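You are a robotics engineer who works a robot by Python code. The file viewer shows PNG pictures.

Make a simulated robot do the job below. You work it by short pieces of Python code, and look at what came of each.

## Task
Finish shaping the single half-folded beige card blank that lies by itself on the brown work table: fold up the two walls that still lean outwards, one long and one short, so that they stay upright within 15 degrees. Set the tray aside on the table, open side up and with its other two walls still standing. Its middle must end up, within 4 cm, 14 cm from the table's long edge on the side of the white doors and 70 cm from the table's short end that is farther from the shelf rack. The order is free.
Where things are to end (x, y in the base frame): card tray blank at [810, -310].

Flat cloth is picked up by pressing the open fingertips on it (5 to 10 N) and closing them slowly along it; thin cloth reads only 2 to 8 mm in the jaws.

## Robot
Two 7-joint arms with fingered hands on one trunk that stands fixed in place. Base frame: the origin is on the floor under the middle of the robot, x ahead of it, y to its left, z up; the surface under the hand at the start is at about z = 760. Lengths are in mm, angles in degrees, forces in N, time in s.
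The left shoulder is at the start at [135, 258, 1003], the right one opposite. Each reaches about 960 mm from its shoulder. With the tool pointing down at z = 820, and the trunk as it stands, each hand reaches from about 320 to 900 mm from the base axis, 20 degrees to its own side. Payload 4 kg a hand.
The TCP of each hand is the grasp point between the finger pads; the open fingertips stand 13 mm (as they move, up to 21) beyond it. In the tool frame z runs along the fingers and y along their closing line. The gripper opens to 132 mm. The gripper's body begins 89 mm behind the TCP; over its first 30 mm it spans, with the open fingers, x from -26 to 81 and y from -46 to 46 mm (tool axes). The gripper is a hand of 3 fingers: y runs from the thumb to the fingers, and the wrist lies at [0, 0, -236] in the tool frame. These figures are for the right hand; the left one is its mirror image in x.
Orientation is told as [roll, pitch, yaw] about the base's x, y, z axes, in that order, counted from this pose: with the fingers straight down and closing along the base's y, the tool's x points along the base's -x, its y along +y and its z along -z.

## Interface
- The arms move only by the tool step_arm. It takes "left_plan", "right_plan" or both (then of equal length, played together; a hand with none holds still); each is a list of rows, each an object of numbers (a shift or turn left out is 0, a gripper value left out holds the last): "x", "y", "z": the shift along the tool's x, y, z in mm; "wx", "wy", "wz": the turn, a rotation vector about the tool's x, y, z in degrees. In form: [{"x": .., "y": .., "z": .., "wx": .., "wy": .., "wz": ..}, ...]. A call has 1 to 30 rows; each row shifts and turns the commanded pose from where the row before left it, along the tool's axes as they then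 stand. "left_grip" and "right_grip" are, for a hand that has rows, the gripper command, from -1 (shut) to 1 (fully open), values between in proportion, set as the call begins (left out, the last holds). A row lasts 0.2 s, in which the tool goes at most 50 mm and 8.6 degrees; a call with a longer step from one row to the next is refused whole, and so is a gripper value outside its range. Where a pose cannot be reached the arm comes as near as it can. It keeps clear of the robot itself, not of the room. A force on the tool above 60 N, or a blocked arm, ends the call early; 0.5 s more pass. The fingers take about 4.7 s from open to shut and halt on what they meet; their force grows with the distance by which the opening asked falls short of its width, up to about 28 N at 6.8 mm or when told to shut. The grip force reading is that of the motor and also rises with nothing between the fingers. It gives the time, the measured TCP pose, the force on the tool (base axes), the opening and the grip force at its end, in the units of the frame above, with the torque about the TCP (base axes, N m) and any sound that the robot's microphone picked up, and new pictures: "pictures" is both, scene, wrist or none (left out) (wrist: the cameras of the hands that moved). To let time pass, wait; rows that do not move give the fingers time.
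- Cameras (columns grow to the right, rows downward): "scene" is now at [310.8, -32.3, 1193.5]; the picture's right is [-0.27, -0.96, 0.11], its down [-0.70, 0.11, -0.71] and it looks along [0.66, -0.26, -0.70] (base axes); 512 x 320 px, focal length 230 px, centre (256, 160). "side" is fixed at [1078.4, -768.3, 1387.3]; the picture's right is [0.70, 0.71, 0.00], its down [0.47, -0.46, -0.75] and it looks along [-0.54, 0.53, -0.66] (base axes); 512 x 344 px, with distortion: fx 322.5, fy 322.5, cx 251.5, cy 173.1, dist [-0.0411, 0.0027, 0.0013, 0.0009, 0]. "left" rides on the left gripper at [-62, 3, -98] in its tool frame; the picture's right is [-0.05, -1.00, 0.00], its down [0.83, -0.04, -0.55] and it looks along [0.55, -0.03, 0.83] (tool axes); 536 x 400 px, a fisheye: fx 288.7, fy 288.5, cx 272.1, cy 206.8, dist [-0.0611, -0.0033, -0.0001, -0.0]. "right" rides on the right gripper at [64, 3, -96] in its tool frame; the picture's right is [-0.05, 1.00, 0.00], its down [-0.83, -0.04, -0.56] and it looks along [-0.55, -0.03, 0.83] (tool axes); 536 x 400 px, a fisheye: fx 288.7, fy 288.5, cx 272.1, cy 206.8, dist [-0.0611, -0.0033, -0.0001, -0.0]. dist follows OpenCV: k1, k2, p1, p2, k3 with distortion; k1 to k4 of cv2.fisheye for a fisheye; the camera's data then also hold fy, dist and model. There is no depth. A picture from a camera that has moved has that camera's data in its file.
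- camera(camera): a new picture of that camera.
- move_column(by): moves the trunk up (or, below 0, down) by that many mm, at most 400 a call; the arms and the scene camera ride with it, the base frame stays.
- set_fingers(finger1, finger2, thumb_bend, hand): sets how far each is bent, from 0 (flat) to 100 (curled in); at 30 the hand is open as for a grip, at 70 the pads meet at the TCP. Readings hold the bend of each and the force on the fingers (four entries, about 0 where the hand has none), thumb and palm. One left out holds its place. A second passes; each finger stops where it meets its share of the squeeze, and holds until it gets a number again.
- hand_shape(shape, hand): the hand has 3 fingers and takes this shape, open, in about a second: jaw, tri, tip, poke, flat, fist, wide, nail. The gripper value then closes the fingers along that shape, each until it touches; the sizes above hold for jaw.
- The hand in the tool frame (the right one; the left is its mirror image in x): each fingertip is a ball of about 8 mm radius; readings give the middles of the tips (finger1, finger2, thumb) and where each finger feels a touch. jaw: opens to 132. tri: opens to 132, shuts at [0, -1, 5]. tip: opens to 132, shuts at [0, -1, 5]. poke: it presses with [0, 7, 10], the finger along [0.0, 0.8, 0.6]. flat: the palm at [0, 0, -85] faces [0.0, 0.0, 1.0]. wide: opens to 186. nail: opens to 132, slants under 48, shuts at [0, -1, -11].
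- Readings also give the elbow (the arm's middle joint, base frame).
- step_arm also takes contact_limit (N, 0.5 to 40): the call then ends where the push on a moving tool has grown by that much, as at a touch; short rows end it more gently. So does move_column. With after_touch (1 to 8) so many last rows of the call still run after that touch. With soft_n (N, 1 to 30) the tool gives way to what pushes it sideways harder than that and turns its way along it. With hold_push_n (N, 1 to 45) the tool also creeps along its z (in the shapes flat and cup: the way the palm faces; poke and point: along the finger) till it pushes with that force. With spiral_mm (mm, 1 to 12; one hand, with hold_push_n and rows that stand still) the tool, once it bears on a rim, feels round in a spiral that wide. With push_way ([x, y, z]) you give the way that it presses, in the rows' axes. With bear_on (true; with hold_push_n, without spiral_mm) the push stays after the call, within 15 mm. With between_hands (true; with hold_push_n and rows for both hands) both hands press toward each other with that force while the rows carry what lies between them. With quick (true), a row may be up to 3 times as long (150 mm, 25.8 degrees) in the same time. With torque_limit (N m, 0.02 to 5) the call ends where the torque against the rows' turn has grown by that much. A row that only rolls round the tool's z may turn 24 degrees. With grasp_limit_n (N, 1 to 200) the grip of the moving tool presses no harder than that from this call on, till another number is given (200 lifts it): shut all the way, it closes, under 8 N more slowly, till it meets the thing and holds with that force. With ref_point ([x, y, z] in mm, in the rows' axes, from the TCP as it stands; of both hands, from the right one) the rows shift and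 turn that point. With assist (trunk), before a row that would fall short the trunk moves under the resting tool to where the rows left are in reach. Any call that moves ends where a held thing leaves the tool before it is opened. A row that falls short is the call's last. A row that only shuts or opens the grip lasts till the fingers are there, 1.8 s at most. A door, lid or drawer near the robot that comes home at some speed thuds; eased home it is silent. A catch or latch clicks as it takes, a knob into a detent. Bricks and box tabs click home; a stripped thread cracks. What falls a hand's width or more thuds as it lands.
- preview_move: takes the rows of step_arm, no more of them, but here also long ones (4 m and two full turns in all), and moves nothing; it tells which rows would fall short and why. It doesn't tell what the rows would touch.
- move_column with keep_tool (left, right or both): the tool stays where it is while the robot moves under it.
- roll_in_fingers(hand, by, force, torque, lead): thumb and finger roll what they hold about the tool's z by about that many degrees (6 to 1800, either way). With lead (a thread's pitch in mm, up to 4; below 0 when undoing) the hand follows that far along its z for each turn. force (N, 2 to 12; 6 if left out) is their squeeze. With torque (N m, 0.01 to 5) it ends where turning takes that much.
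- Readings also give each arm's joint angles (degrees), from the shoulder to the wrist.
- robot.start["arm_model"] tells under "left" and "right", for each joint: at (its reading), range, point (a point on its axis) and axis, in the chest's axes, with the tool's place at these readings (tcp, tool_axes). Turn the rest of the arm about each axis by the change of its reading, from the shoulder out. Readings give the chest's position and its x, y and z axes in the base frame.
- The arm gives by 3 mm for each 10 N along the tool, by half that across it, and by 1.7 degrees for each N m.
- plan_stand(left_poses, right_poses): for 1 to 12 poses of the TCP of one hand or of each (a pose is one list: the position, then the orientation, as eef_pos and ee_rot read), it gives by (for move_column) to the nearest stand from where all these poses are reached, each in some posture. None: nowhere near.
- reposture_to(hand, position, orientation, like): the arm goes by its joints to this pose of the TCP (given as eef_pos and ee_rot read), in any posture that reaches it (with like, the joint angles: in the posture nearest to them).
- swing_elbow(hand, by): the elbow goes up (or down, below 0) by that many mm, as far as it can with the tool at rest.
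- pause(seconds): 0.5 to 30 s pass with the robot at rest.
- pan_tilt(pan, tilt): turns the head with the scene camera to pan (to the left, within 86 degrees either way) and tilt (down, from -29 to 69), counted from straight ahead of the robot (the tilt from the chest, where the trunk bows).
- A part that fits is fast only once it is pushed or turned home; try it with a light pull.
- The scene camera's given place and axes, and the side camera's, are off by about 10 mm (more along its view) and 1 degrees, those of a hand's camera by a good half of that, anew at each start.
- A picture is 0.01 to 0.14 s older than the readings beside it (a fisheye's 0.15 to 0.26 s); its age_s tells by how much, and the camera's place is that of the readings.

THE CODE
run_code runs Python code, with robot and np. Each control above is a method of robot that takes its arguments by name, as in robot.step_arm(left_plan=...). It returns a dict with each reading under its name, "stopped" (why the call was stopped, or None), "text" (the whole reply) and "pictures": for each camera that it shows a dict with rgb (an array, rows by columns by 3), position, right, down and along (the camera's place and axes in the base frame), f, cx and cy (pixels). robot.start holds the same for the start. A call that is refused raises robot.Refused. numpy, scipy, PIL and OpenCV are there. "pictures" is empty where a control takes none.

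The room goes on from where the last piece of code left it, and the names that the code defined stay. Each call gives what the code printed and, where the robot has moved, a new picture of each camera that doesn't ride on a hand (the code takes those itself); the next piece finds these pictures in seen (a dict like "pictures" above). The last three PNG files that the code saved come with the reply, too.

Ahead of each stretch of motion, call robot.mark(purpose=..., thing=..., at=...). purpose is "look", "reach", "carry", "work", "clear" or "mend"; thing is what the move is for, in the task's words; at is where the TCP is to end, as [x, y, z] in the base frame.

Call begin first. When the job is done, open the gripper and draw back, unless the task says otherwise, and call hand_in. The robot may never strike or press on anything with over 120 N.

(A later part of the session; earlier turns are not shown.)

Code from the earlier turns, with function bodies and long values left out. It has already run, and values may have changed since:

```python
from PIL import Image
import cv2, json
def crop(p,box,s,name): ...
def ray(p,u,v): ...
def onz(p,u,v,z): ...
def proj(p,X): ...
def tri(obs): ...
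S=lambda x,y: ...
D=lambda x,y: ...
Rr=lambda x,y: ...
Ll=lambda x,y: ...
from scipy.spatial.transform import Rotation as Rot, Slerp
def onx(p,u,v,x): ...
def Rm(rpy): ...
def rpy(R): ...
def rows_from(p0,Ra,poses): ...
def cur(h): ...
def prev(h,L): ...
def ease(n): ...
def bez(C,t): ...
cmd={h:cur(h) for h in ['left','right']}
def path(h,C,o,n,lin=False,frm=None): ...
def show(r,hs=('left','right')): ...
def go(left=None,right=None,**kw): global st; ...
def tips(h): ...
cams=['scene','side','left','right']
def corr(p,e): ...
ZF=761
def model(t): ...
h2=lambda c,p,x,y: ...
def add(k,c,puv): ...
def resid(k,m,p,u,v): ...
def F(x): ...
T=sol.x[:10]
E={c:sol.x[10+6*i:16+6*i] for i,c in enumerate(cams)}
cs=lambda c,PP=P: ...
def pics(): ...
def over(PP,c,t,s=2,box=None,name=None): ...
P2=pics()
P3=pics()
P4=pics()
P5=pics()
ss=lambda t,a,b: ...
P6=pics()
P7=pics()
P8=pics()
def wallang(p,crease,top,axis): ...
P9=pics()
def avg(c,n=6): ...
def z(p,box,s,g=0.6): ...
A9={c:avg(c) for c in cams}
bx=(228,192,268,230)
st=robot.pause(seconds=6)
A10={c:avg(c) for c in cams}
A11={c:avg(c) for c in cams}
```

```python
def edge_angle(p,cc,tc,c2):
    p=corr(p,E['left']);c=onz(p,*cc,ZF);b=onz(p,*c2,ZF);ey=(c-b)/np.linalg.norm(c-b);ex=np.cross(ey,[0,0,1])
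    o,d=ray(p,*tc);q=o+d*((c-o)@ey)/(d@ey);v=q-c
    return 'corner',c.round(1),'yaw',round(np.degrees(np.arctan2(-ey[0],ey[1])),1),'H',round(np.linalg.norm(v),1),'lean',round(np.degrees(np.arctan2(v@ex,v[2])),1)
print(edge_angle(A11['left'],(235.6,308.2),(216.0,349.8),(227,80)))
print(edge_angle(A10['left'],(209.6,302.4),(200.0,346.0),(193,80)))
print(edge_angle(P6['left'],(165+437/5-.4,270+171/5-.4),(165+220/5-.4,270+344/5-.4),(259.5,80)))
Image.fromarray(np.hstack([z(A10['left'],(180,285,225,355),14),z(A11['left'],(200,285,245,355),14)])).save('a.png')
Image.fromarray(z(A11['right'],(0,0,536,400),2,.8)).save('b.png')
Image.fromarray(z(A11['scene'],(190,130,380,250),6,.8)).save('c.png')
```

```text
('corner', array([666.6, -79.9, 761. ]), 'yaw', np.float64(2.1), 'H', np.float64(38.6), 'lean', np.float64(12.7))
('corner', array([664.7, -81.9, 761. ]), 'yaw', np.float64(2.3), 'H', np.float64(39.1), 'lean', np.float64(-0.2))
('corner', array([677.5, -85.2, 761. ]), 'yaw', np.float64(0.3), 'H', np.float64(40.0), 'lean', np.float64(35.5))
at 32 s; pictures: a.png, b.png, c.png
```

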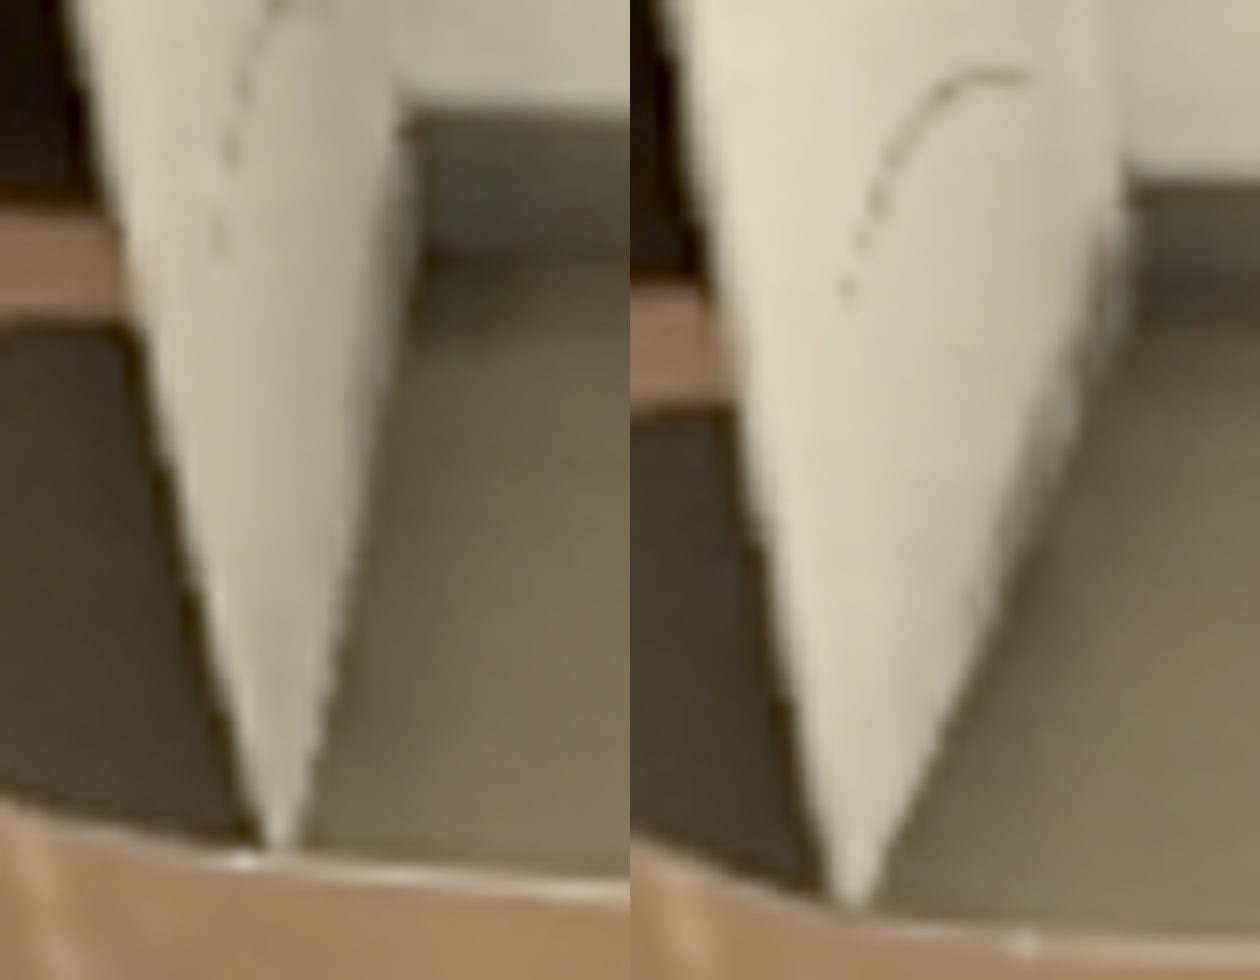

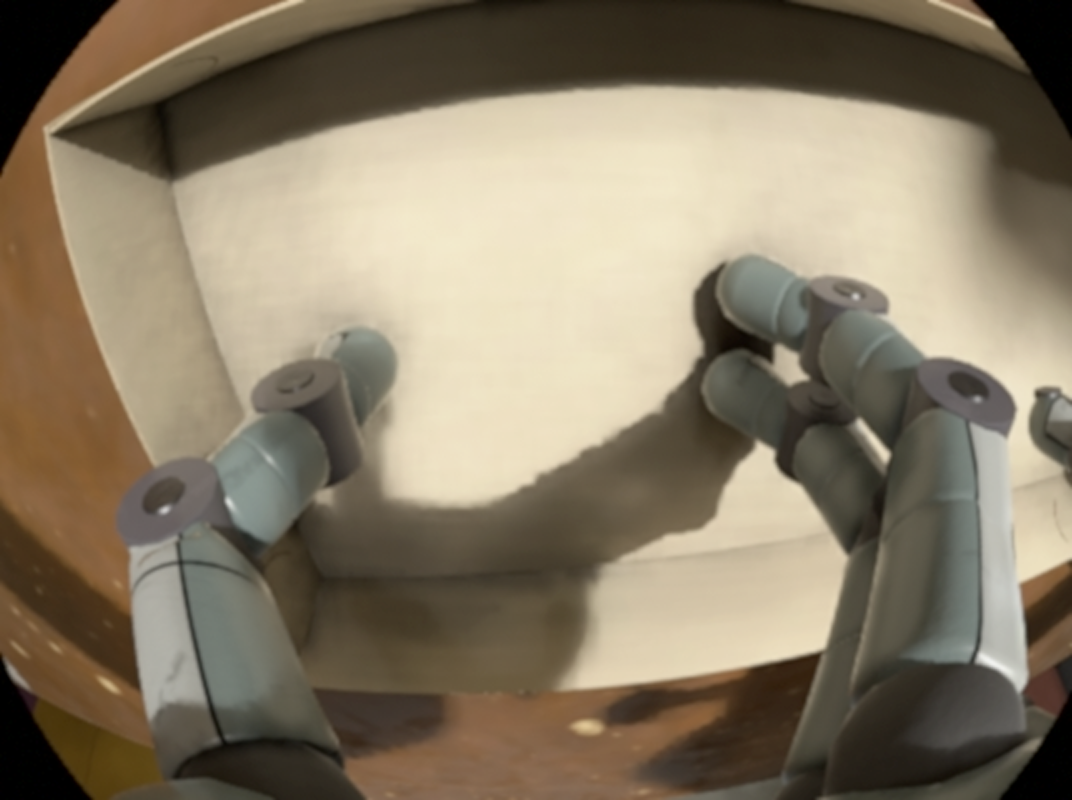

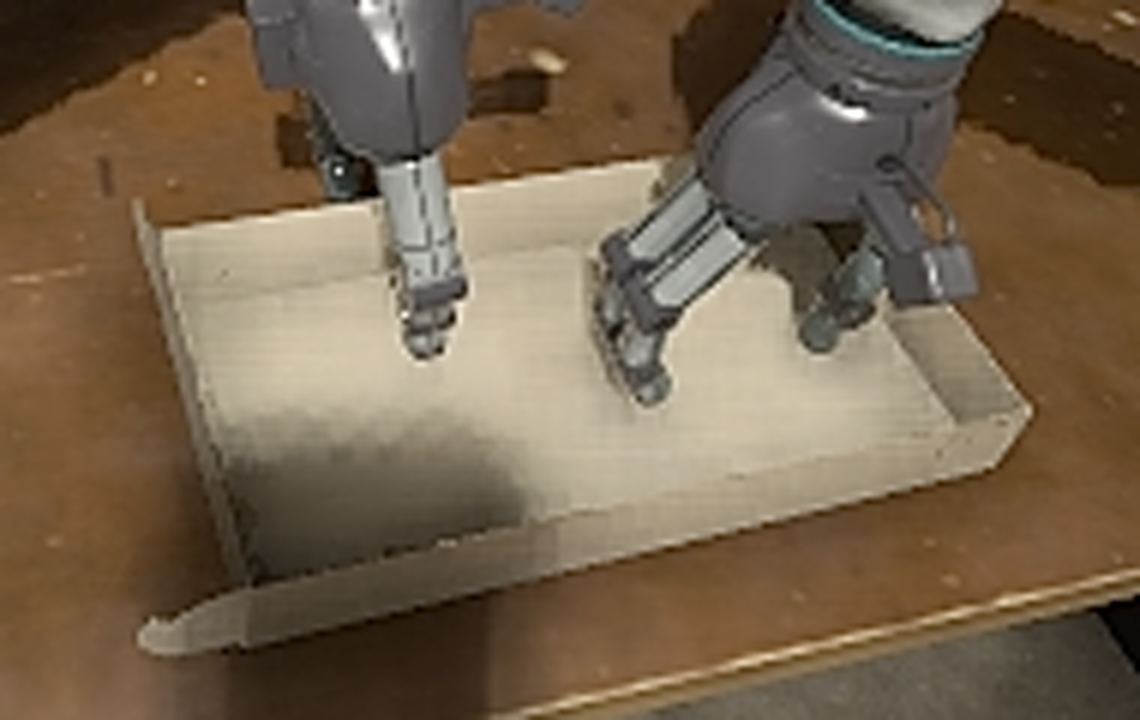

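```python
L=path('left',[[655,-175,880],[630,-110,900],[585,-10,900]],None,11)
print(robot.preview_move(left_plan=rows_from(*cmd['left'],L))['text'])
pr=cur('right')[0];goal=pr+[213,-69,0]
print(robot.preview_move(right_plan=rows_from(*cmd['right'],path('right',[goal],None,6,lin=True)))['text'])
if robot.preview_move(left_plan=rows_from(*cmd['left'],L))['text'].startswith('every'):
    robot.mark(purpose='clear',thing='card tray blank',at=[585,-10,900])
    go(left=L)
    B0=pics()
    robot.mark(purpose='carry',thing='card tray blank',at=[float(a) for a in goal])
    go(right=[(pr+(goal-pr)*s,cmd['right'][1]) for s in [.004,.015,.035,.065,.10,.135,.17,.2]],hold_push_n=4.5,bear_on=True)
    B1=pics()
    Image.fromarray(np.hstack([B0['right']['rgb'],B1['right']['rgb']])).save('a.png')
```

```text
every row is in reach
left fingertips at the last pose, as now bent (base frame): [[624.0, -24.0, 897.0], [625.0, -1.0, 893.0], [542.0, -13.0, 896.0]]
every row is in reach
right fingertips at the last pose, as now bent (base frame): [[795.0, -340.0, 765.0], [819.0, -341.0, 765.0], [807.0, -423.0, 766.0]]
t 35.7 stopped None []
  left [585.2, -13.1, 900.8] [0.0, -10.2, -90.1] F [0.0, -0.5, 0.0] w 65.4 ff [0.0, 0.1, 0.1, 0.0, 0.0, 0.0]
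  right [595.5, -311.6, 775.6] [0.5, 0.0, 0.2] F [-0.1, 1.9, 10.7] w 66.5 ff [4.0, 4.3, 0.0, 0.0, 3.6, 0.0]
t 37.8 stopped None []
  left [585.3, -13.4, 901.0] [0.0, -10.2, -90.1] F [-0.2, -0.9, -0.5] w 65.4 ff [0.0, 0.0, 0.0, 0.0, 0.0, 0.1]
  right [635.8, -324.5, 774.0] [0.5, 0.2, 0.1] F [-0.8, 0.1, 4.9] w 64.4 ff [0.3, 5.3, 0.1, 0.0, 0.0, 0.0]
at 38 s; pictures: scene, side, a.png
```

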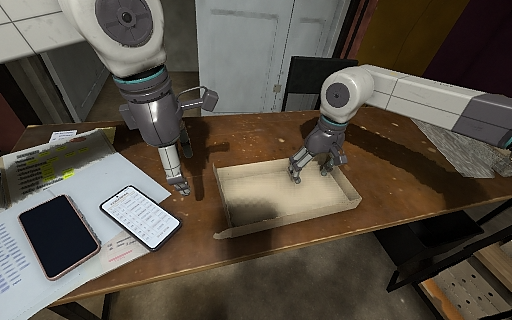

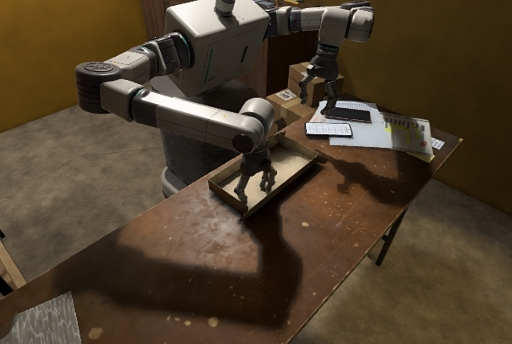

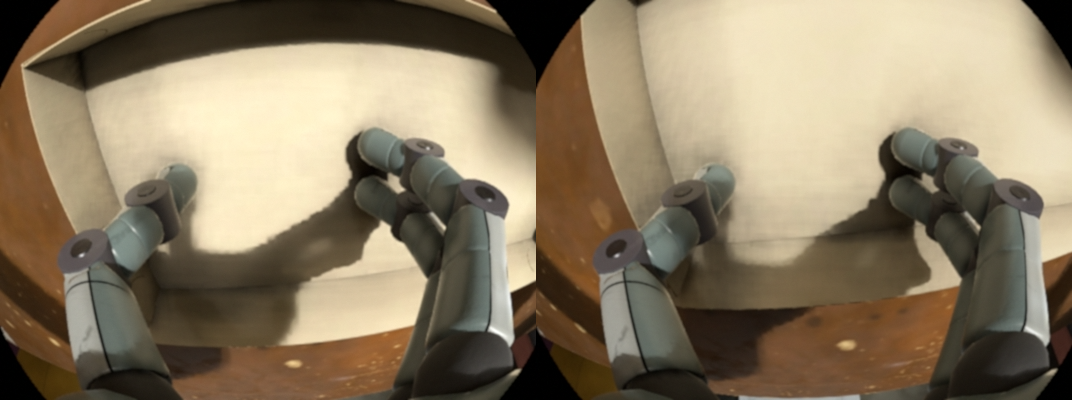

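```python
T2=T.copy();T2[:3]=[597.3,-240.3,2.1];T2[6]=12.7;T2[8]=0
over(B1,'right',T2,name='a.png');over(B1,'scene',T2,6,(190,130,380,250),name='b.png');over(B1,'left',T2,name='c.png')
m=model(T2);g=m['NR']+(m['NL']-m['NR'])*.565;print(g)
p0,Ra=cur('right');p1=np.array([g[0],g[1],787.]);Rg=Rm([0,0,92.1]);sl=Slerp([0,1],Rot.from_matrix([Ra,Rg]))
n=21;L=[]
for t in np.arange(1,n+1)/n:
    p=p0+(p1-p0)*ss(t,.06,.8);p[2]=p0[2]+(838-p0[2])*ss(t,0,.36)+(787-838)*ss(t,.66,1)
    L.append((p,sl(ss(t,.04,.85)).as_matrix()))
W=[]
for a,b,c,d in [('FR','FL','fR','fL'),('NR','FR','rN','rF'),('NR','NL','nR','nL')]:
    for u in np.linspace(0,1,100): W+=list(np.linspace(m[a]+(m[b]-m[a])*u,m[c]+(m[d]-m[c])*u,10))
W=np.array(W)
for y in (41,28): print([round(min(np.linalg.norm(W-(p+R@np.array(f)),axis=1).min() for f in [[12,y,5],[-12,y,5],[0,-y,4]])-8) for p,R in L])
print(robot.preview_move(right_plan=rows_from(p0,Ra,L+[(p1+[213,-69,4],Rm([0,0,90])),(p1+[213,-69,90],Rm([0,0,90]))]))['text'])
```

```text
[ 520.90677498 -223.19600453  761.        ]
[19, 19, 22, 28, 38, 50, 50, 39, 30, 25, 25, 25, 30, 35, 38, 37, 34, 33, 33, 33, 33]
[21, 24, 31, 41, 50, 62, 55, 45, 35, 28, 25, 25, 25, 28, 29, 26, 22, 20, 20, 20, 20]
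every row is in reach
right fingertips at the last pose, as now bent (base frame): [[695.0, -305.0, 870.0], [694.0, -281.0, 870.0], [777.0, -293.0, 872.0]]
at 38 s; pictures: scene, side, a.png, b.png, c.png
```

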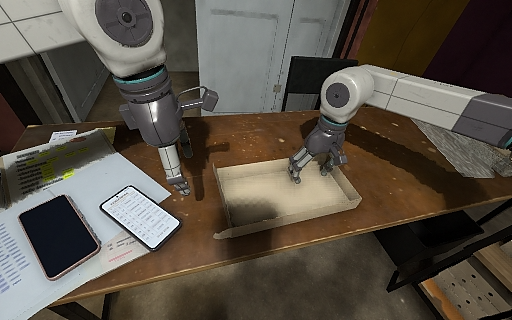

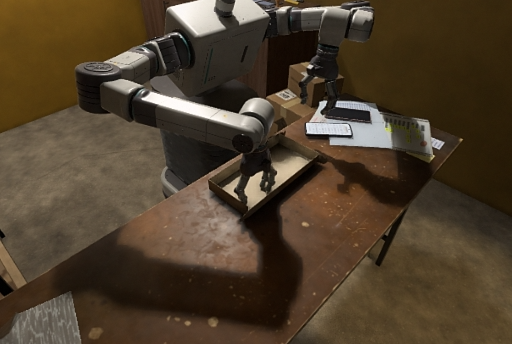

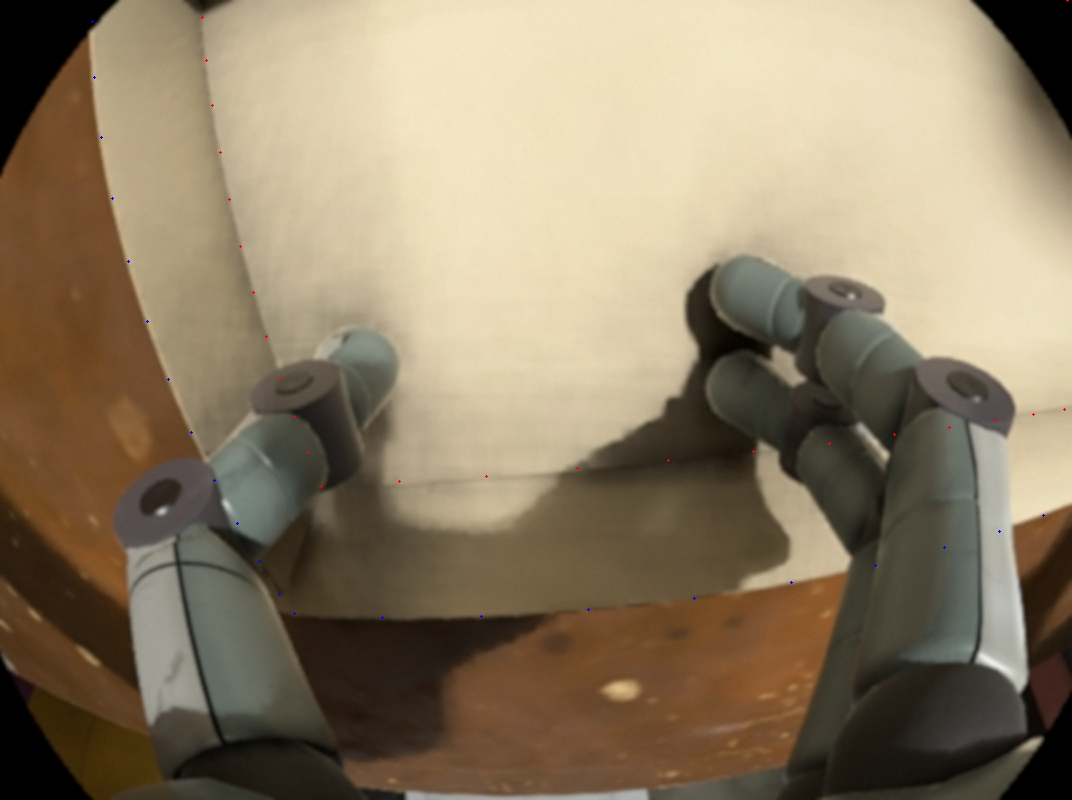

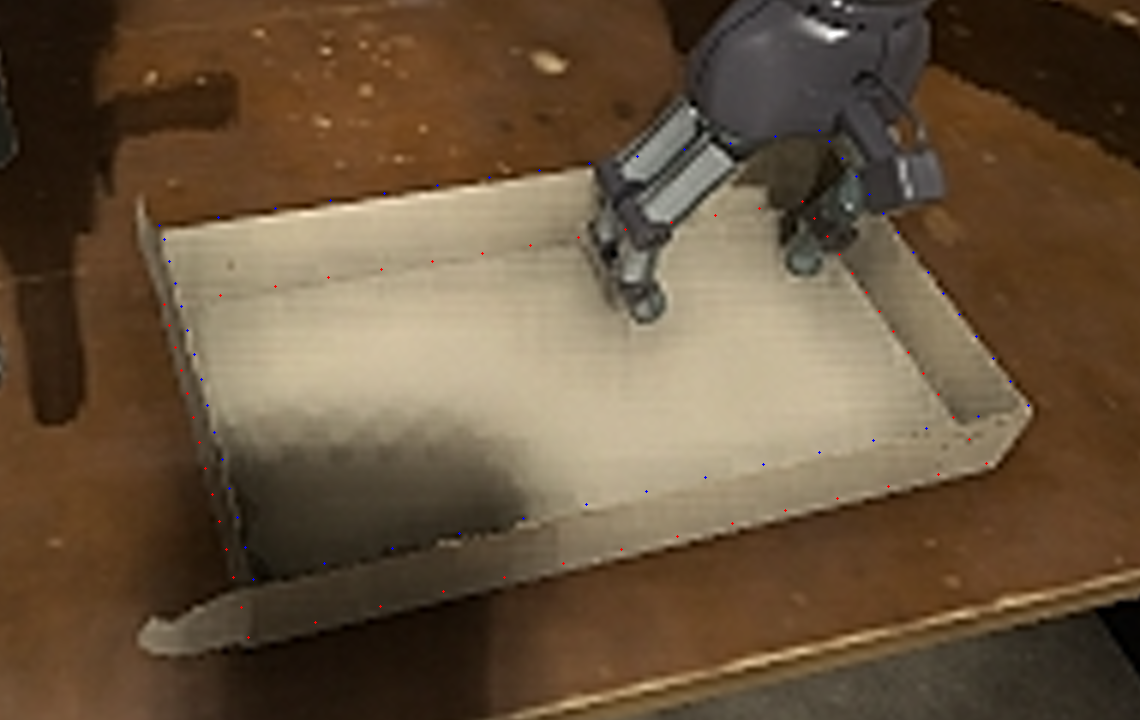

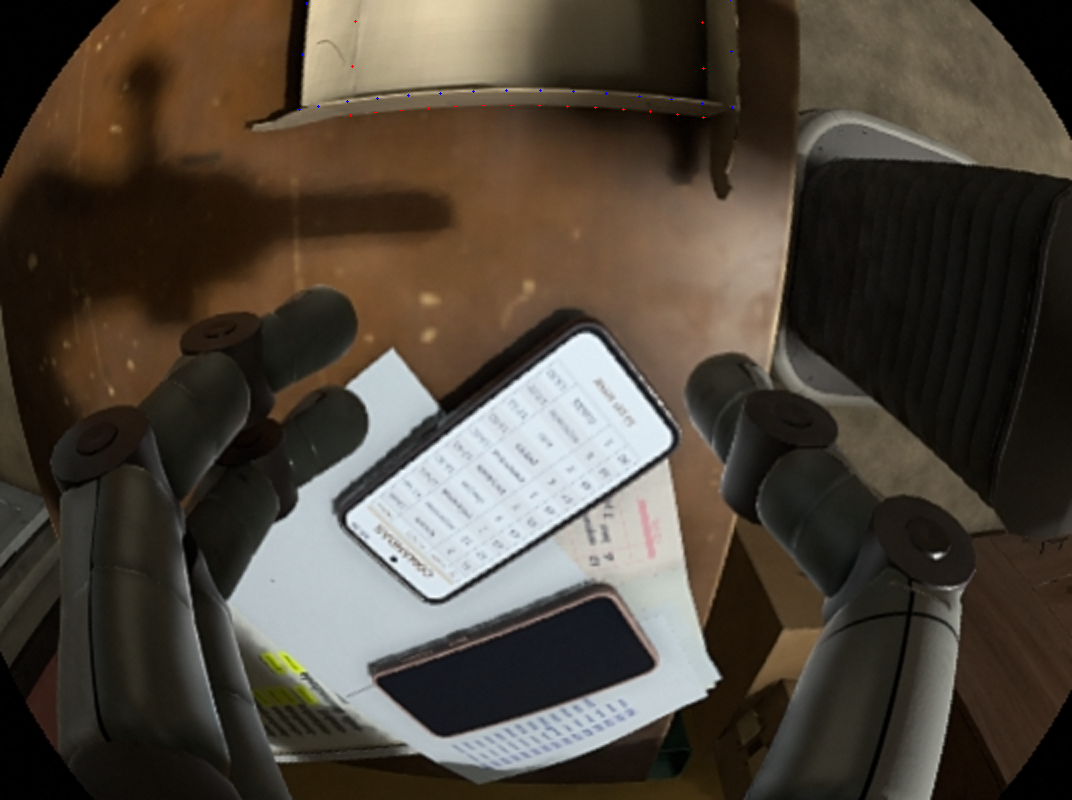

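```python
cmd['right']=(p0,Ra)
robot.mark(purpose='reach',thing='card tray blank (its near wall)',at=[float(a) for a in p1])
go(right=L,right_grip=-0.6)
B2=pics();over(B2,'right',T2,name='a.png');over(B2,'side',T2,6,(195,110,355,235),name='b.png');print(tips('right'))
```

```text
t 42.2 stopped None []
  left [585.6, -13.5, 900.4] [0.0, -10.2, -90.1] F [0.3, 0.4, -0.3] w 65.4 ff [0.1, 0.0, 0.1, 0.0, 0.1, 0.0]
  right [522.0, -223.8, 784.5] [-0.3, 0.4, 92.1] F [-0.3, -0.2, 1.4] w 25.6 ff [0.0, 0.0, 0.0, 0.0, 0.0, 0.1]
[[ 501.3 -236.5  779.9]
 [ 500.5 -212.7  779.5]
 [ 544.6 -223.7  780.1]]
at 42 s; pictures: scene, side, a.png, b.png
```

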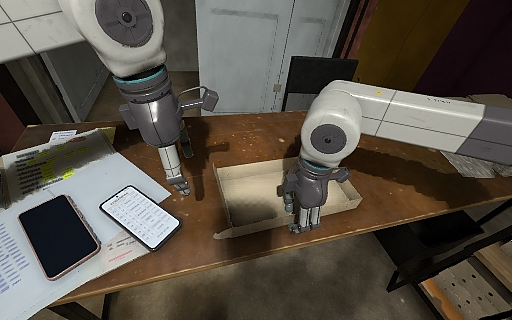

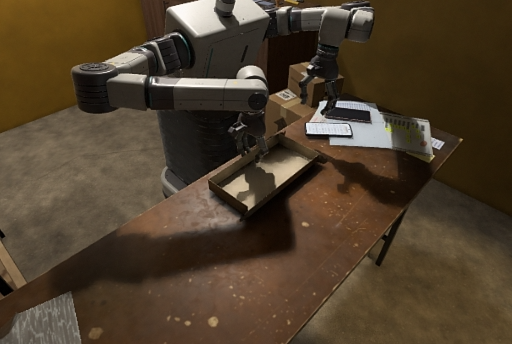

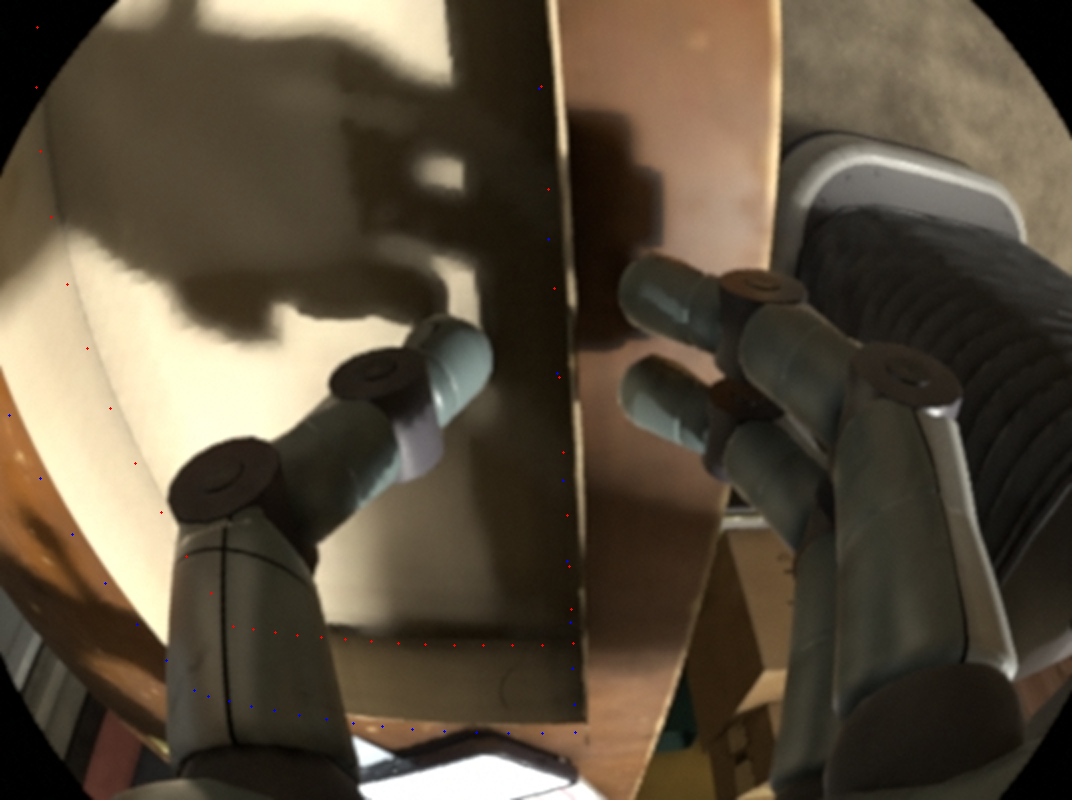

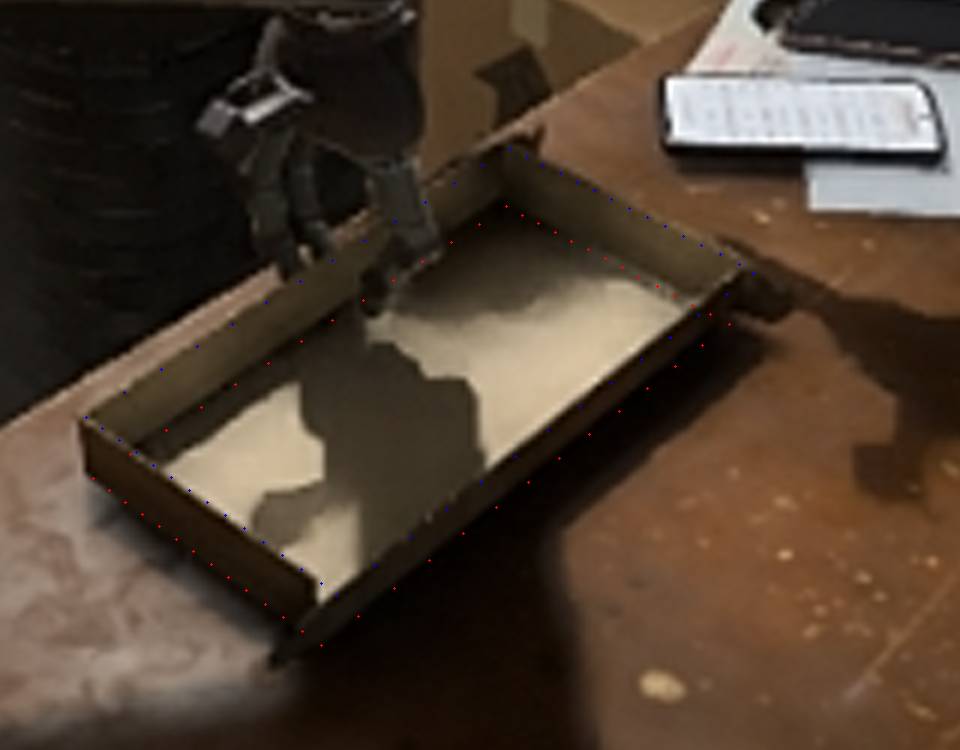

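```python
go(right=[(cmd['right'][0]+[-1.5,0,0],cmd['right'][1])]*8,right_grip=-1,grasp_limit_n=9)
print(st['right_grasp_force'],st.get('right_touch'))
B3=pics();over(B3,'right',T2,name='a.png');over(B3,'side',T2,6,(195,110,355,235),name='b.png');print(tips('right'))
```

```text
t 44.0 stopped None []
  left [585.7, -13.5, 900.4] [0.0, -10.2, -90.0] F [-0.4, 0.5, 0.8] w 65.4 ff [0.0, 0.0, 0.0, 0.0, 0.0, 0.0]
  right [519.7, -224.3, 784.6] [-0.3, 0.4, 92.0] F [0.1, 0.3, 0.6] w 0.0 ff [4.1, 4.4, 0.0, 0.0, 8.5, 0.0]
8.8 [[12.1, 1.8, 4.1], [-11.4, 1.9, 4.6], [-0.1, 1.4, 5.3]]
[[ 512.1 -236.4  779.4]
 [ 511.6 -212.4  779. ]
 [ 525.9 -223.4  780.2]]
at 44 s; pictures: scene, side, a.png, b.png
```

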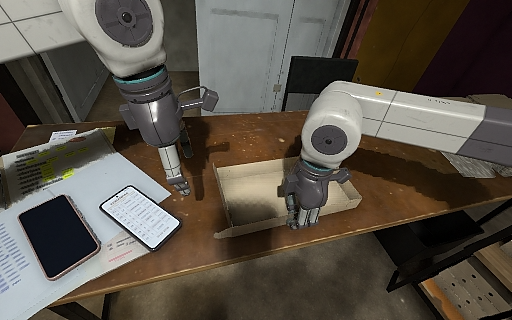

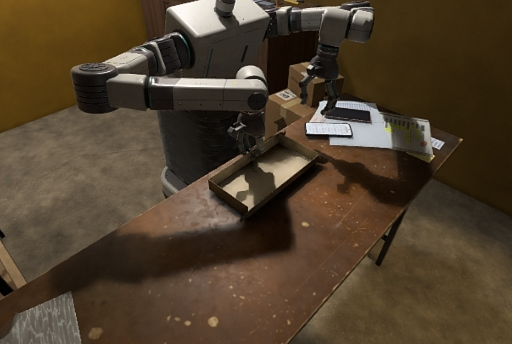

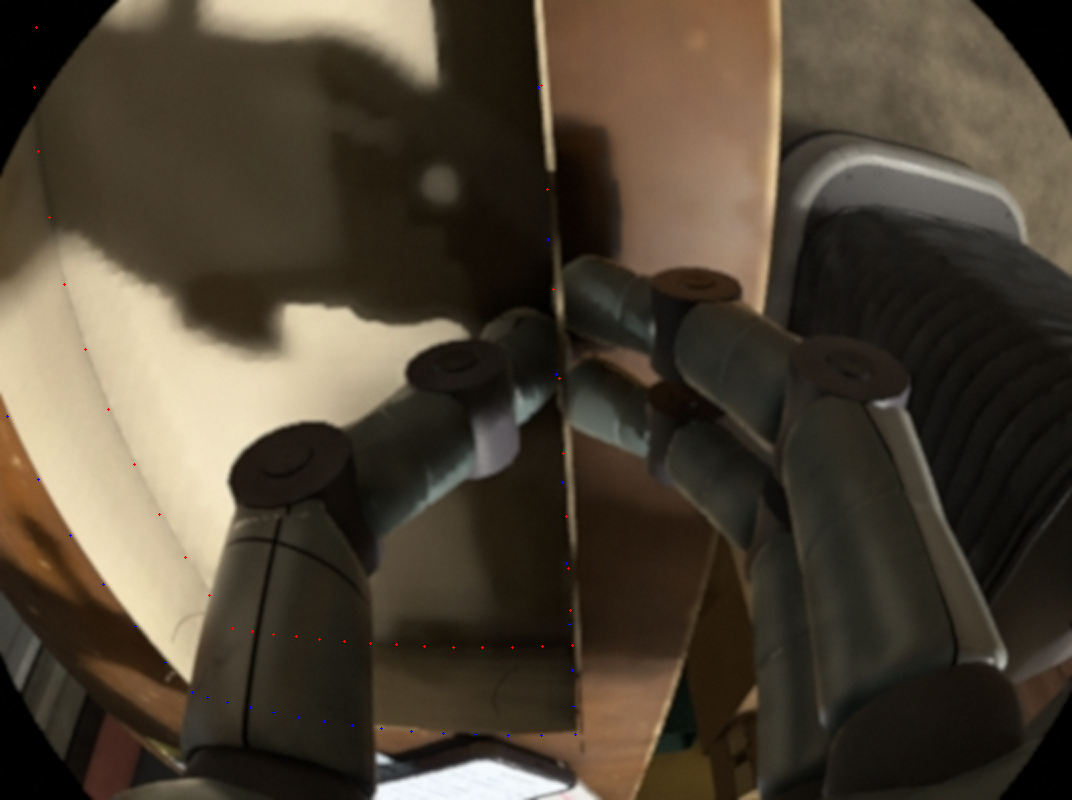

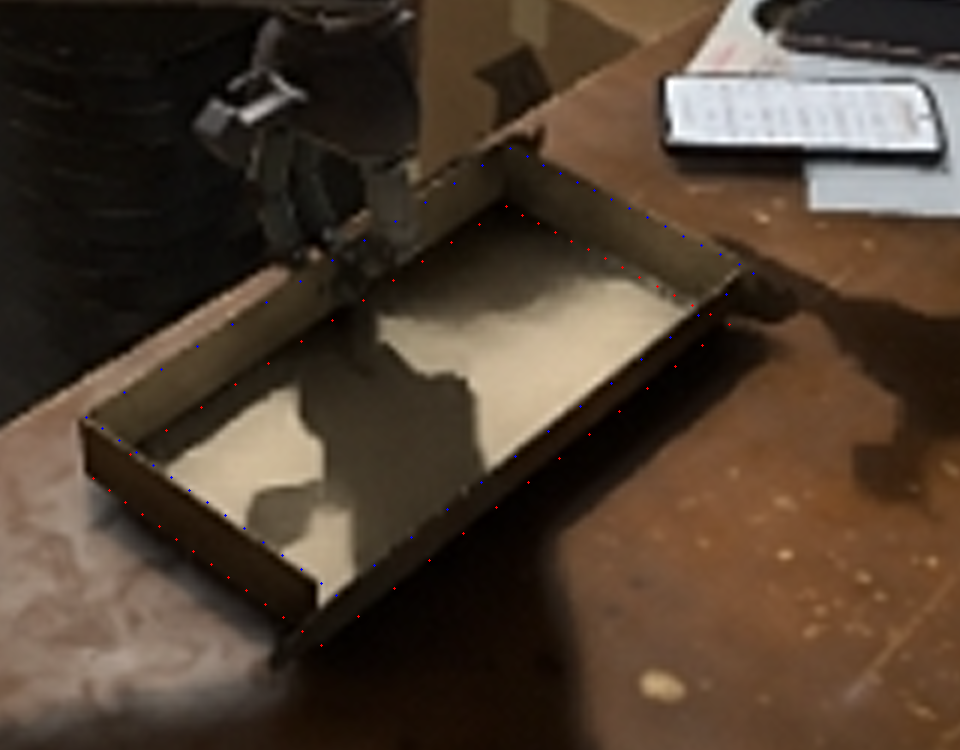

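```python
pc,Rc=cmd['right'];pm=cur('right')[0];goal=np.array([733,-291.3,pm[2]+1]);d=goal-pm
sl=Slerp([0,1],Rot.from_matrix([Rc,Rm([0,0,90])]));n=18
L=[(pc+d*ss(t,.04,.97)+[0,0,5*(ss(t,0,.15)-ss(t,.82,1))],sl(ss(t,0,1)).as_matrix()) for t in np.arange(1,n+1)/n]
robot.mark(purpose='carry',thing='card tray blank',at=[float(a) for a in goal])
go(right=L)
T3=T2.copy();T3[:3]=[810,-310,0]
B4=pics();over(B4,'right',T3,name='a.png');over(B4,'side',T3,5,(220,160,420,320),name='b.png');print(tips('right'),st.get('right_touch'))
```

```text
t 47.9 stopped None []
  left [585.6, -13.4, 900.5] [0.0, -10.2, -90.1] F [-0.1, 0.1, 0.1] w 65.4 ff [0.1, 0.0, 0.0, 0.1, 0.0, 0.0]
  right [734.7, -290.5, 787.7] [-0.4, 0.3, 90.1] F [0.1, -0.4, -0.2] w 0.0 ff [3.9, 4.0, 0.1, 0.0, 7.9, 0.0]
[[ 726.8 -302.3  782.5]
 [ 727.  -278.3  782.1]
 [ 740.9 -289.8  783.3]] [[11.8, 1.7, 5.1], [-10.8, 2.3, 5.1], [-0.2, 1.1, 4.5]]
at 48 s; pictures: scene, side, a.png, b.png
```

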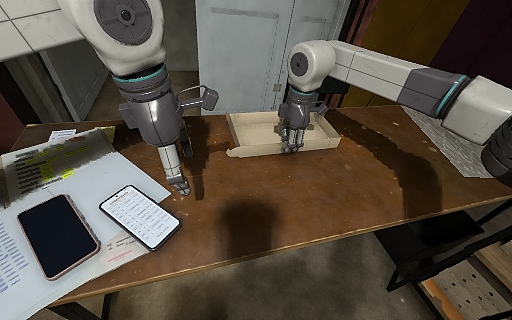

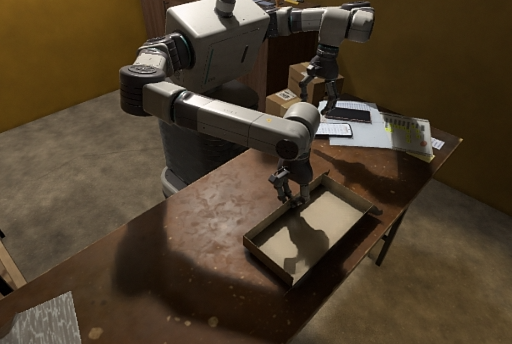

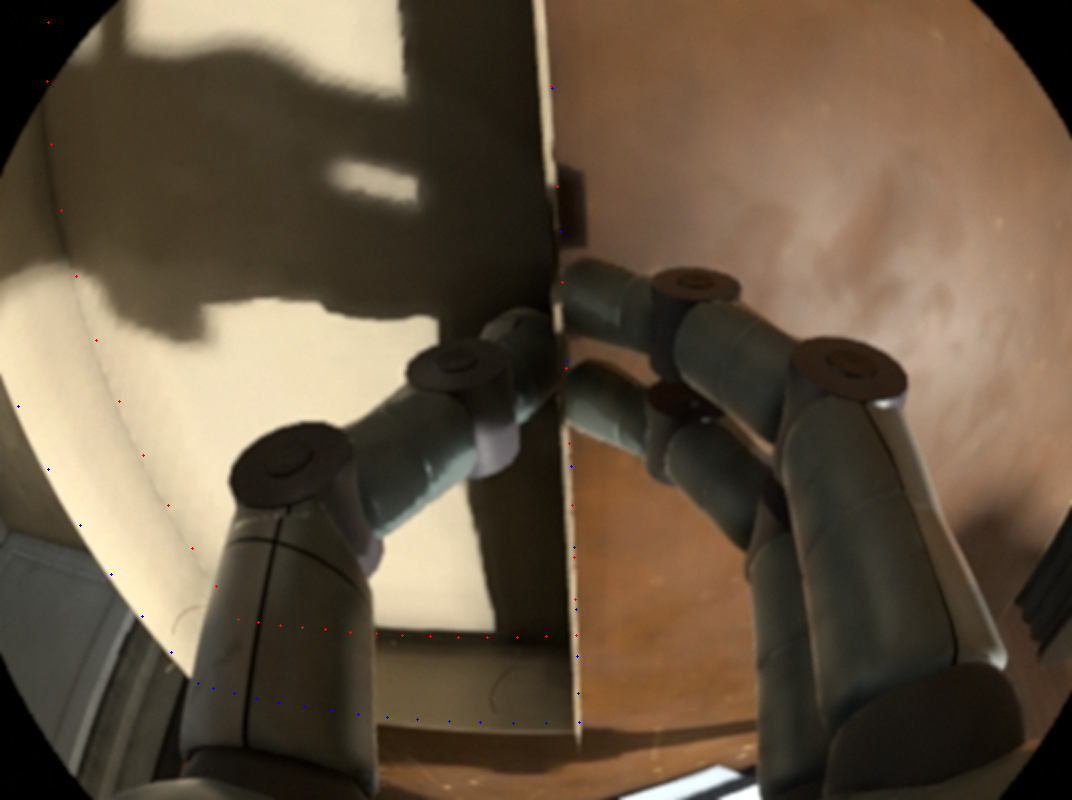

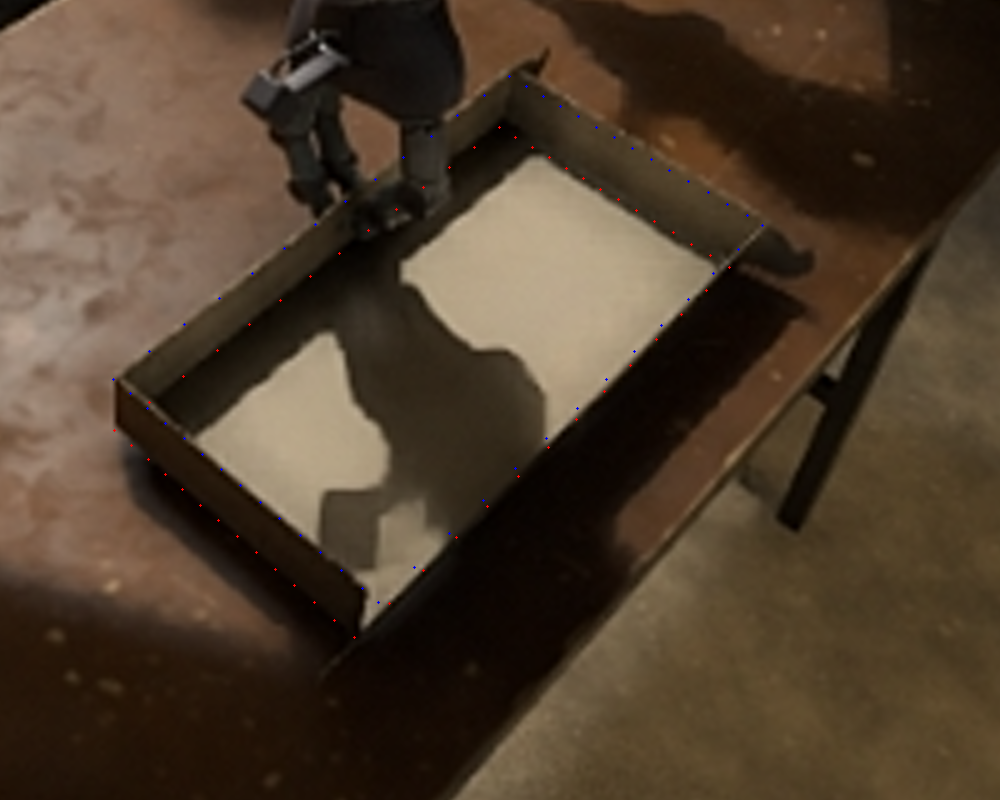

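```python
pc,Rc=cmd['right']
go(right=[(pc+[0,0,-2],Rc),(pc+[0,0,-3],Rc)])
robot.mark(purpose='clear',thing='card tray blank',at=[660,-330,910])
pc=cmd['right'][0]
L=[(pc,Rc)]*4+path('right',[pc+[0,0,90],pc+[0,0,125],[660,-330,910]],None,11)
go(right=L,right_grip=0.3)
C={c:avg(c) for c in cams}
over(C,'right',T3,name='a.png');Image.fromarray(z(C['side'],(230,160,400,305),7,.7)).save('b.png');Image.fromarray(z(C['scene'],(215,95,355,170),8,.8)).save('c.png')
```

```text
t 48.4 stopped None []
  left [586.0, -13.6, 899.4] [0.0, -10.2, -90.0] F [-1.2, -0.1, -0.6] w 65.4 ff [0.0, 0.0, 0.1, 0.1, 0.1, 0.1]
  right [735.5, -292.3, 783.8] [-0.4, 0.3, 90.1] F [-0.1, -1.1, -0.9] w 0.0 ff [3.8, 4.0, 0.1, 0.0, 7.9, 0.0]
t 53.2 stopped None []
  left [585.9, -13.7, 899.5] [0.0, -10.2, -90.1] F [1.1, 0.3, 0.9] w 65.4 ff [0.0, 0.1, 0.1, 0.0, 0.1, 0.0]
  right [660.8, -329.6, 909.0] [-0.5, 0.3, 90.1] F [-0.3, 0.6, 0.0] w 83.7 ff [0.0, 0.0, 0.0, 0.1, 0.0, 0.0]
at 53 s; pictures: scene, side, a.png, b.png, c.png
```

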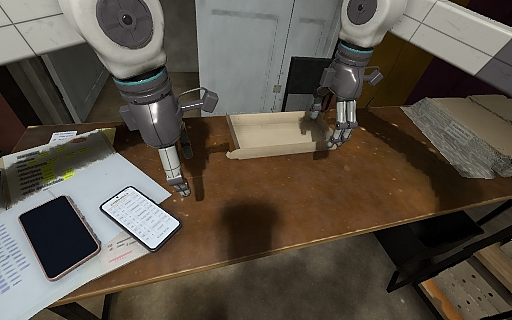

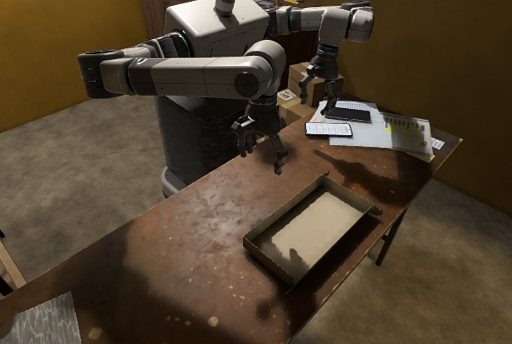

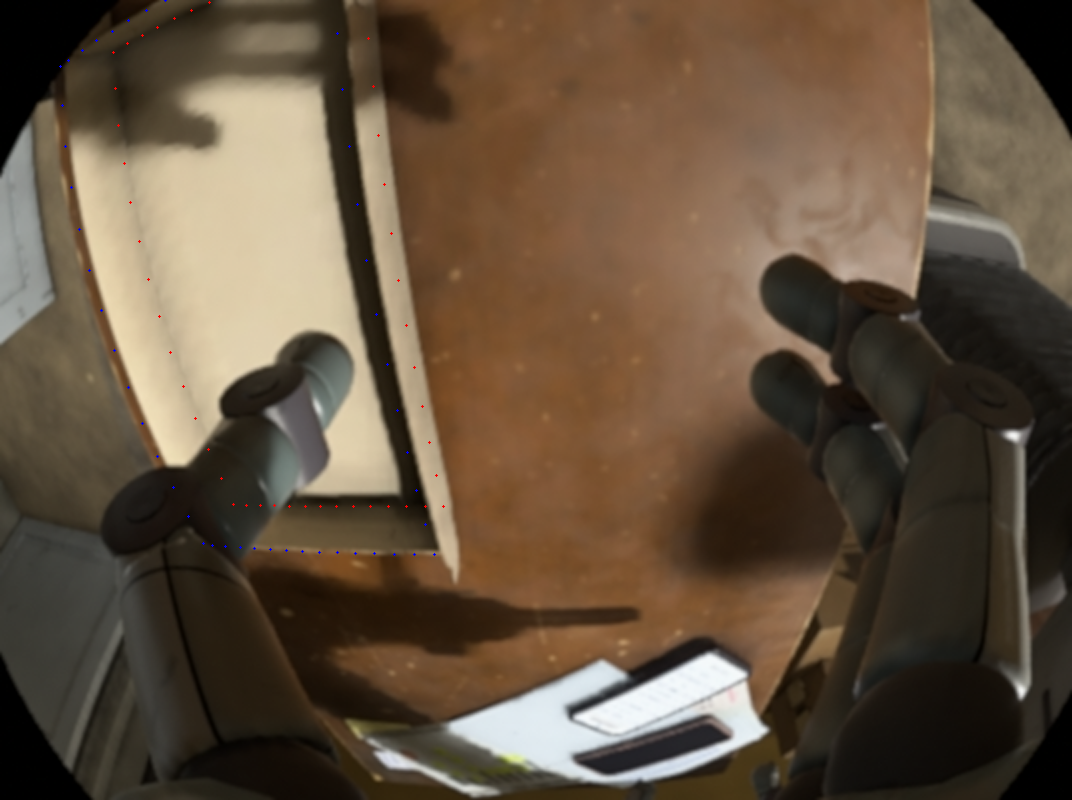

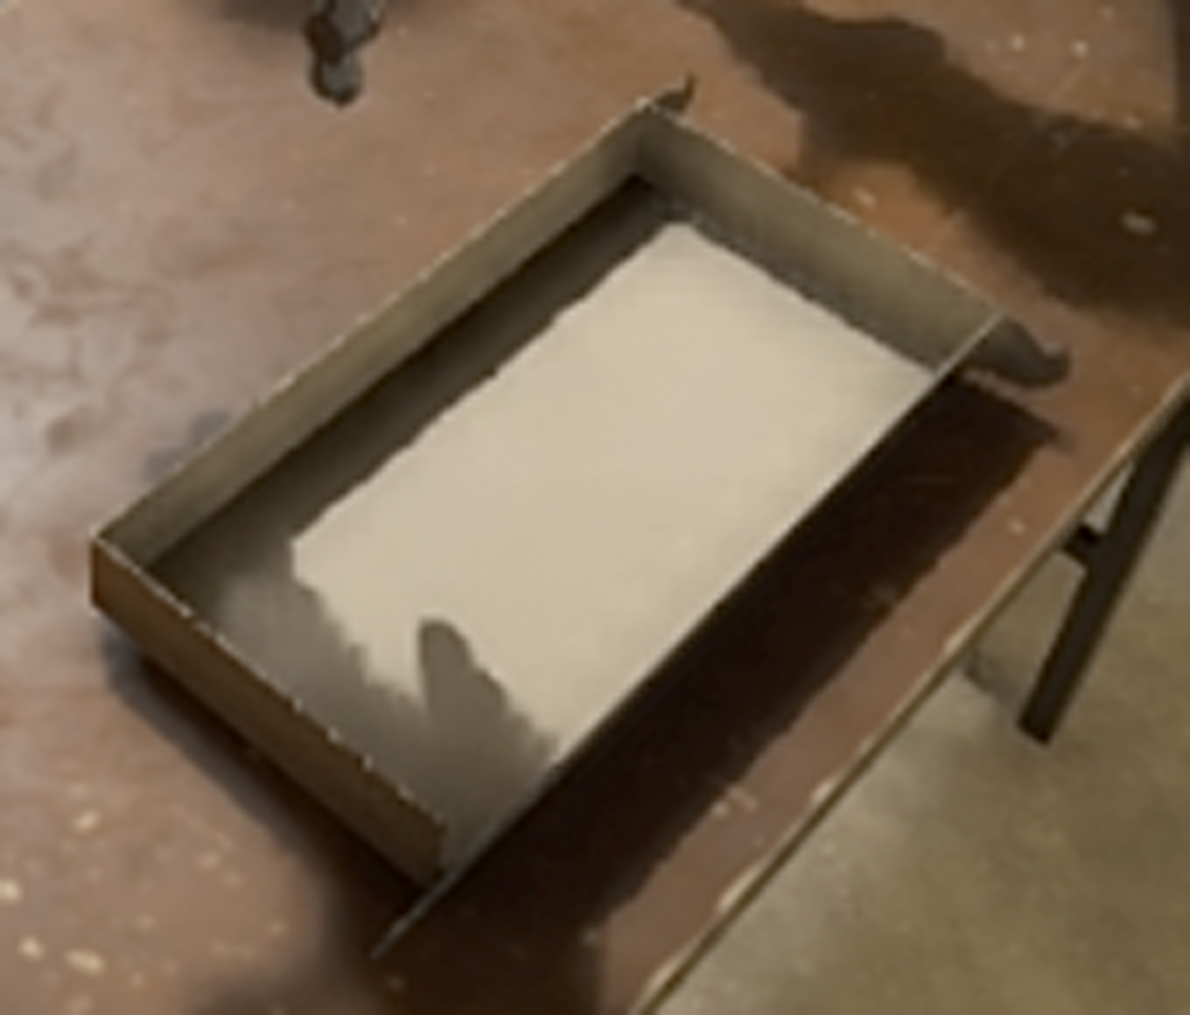

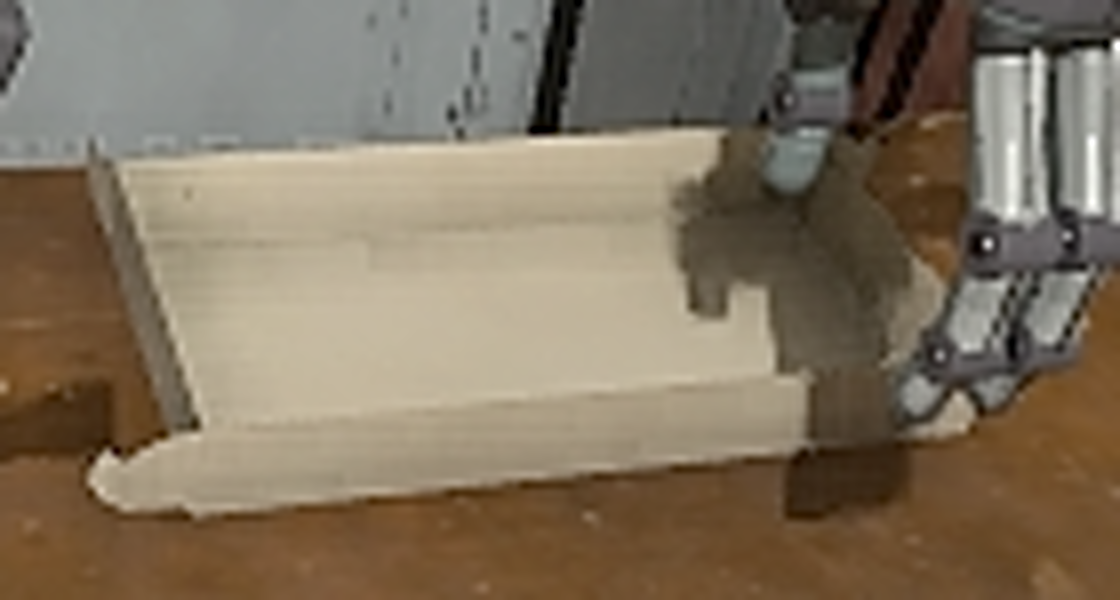

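```python
ps=corr(C['side'],E['side']);Z=lambda x,y,zz:onz(ps,230+(x+.5)/7-.5,160+(y+.5)/7-.5,zz)
nR,rF,nL,fL=Z(97,538,800),Z(443,825,800),Z(650,100,800),Z(1000,317,799)
ey=(nL-nR)/np.linalg.norm(nL-nR);ex=np.cross(ey,[0,0,1]);Wd=(rF-nR)@ex
print('middle',((rF+nL)/2).round(),'W',Wd.round(1))
for q in (fL,Z(760,555,799),Z(600,720,799)): print('rim gap',((q-nR)@ex-Wd).round(1),'lean',np.degrees(np.arcsin(((q-nR)@ex-Wd)/39)).round(1))
print('table far edge',Z(1100,478,760).round(),Z(700,955,760).round())
# rim and crease in the hand camera before and after the carry
for nm,q in [('before',B3),('after',B4)]:
    out=[]
    for row in (215,230,245):
        g=q['right']['rgb'][row].astype(float).mean(1);d=np.diff(g);i=3+np.argmax(d[3:40]);w=np.clip(d[i-2:i+3],0,None);u=(np.arange(i-2,i+3)+.5)@w/w.sum()
        j=i+35+np.argmin(g[i+35:i+65]);out.append((u.round(1),j))
    print(nm,out)
Image.fromarray(np.hstack([z(q['right'],(0,170,140,360),5,1.5) for q in (B3,B4)])).save('a.png')
```

```text
middle [ 810. -307.  800.] W 148.6
rim gap 13.1 lean 19.6
rim gap 10.8 lean 16.1
rim gap 11.1 lean 16.5
table far edge [ 951. -162.  760.] [ 957. -419.  760.]
before [(np.float64(7.9), np.int64(59)), (np.float64(15.1), np.int64(66)), (np.float64(23.1), np.int64(73))]
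after [(np.float64(11.6), np.int64(63)), (np.float64(18.8), np.int64(69)), (np.float64(26.8), np.int64(77))]
at 53 s; pictures: a.png
```

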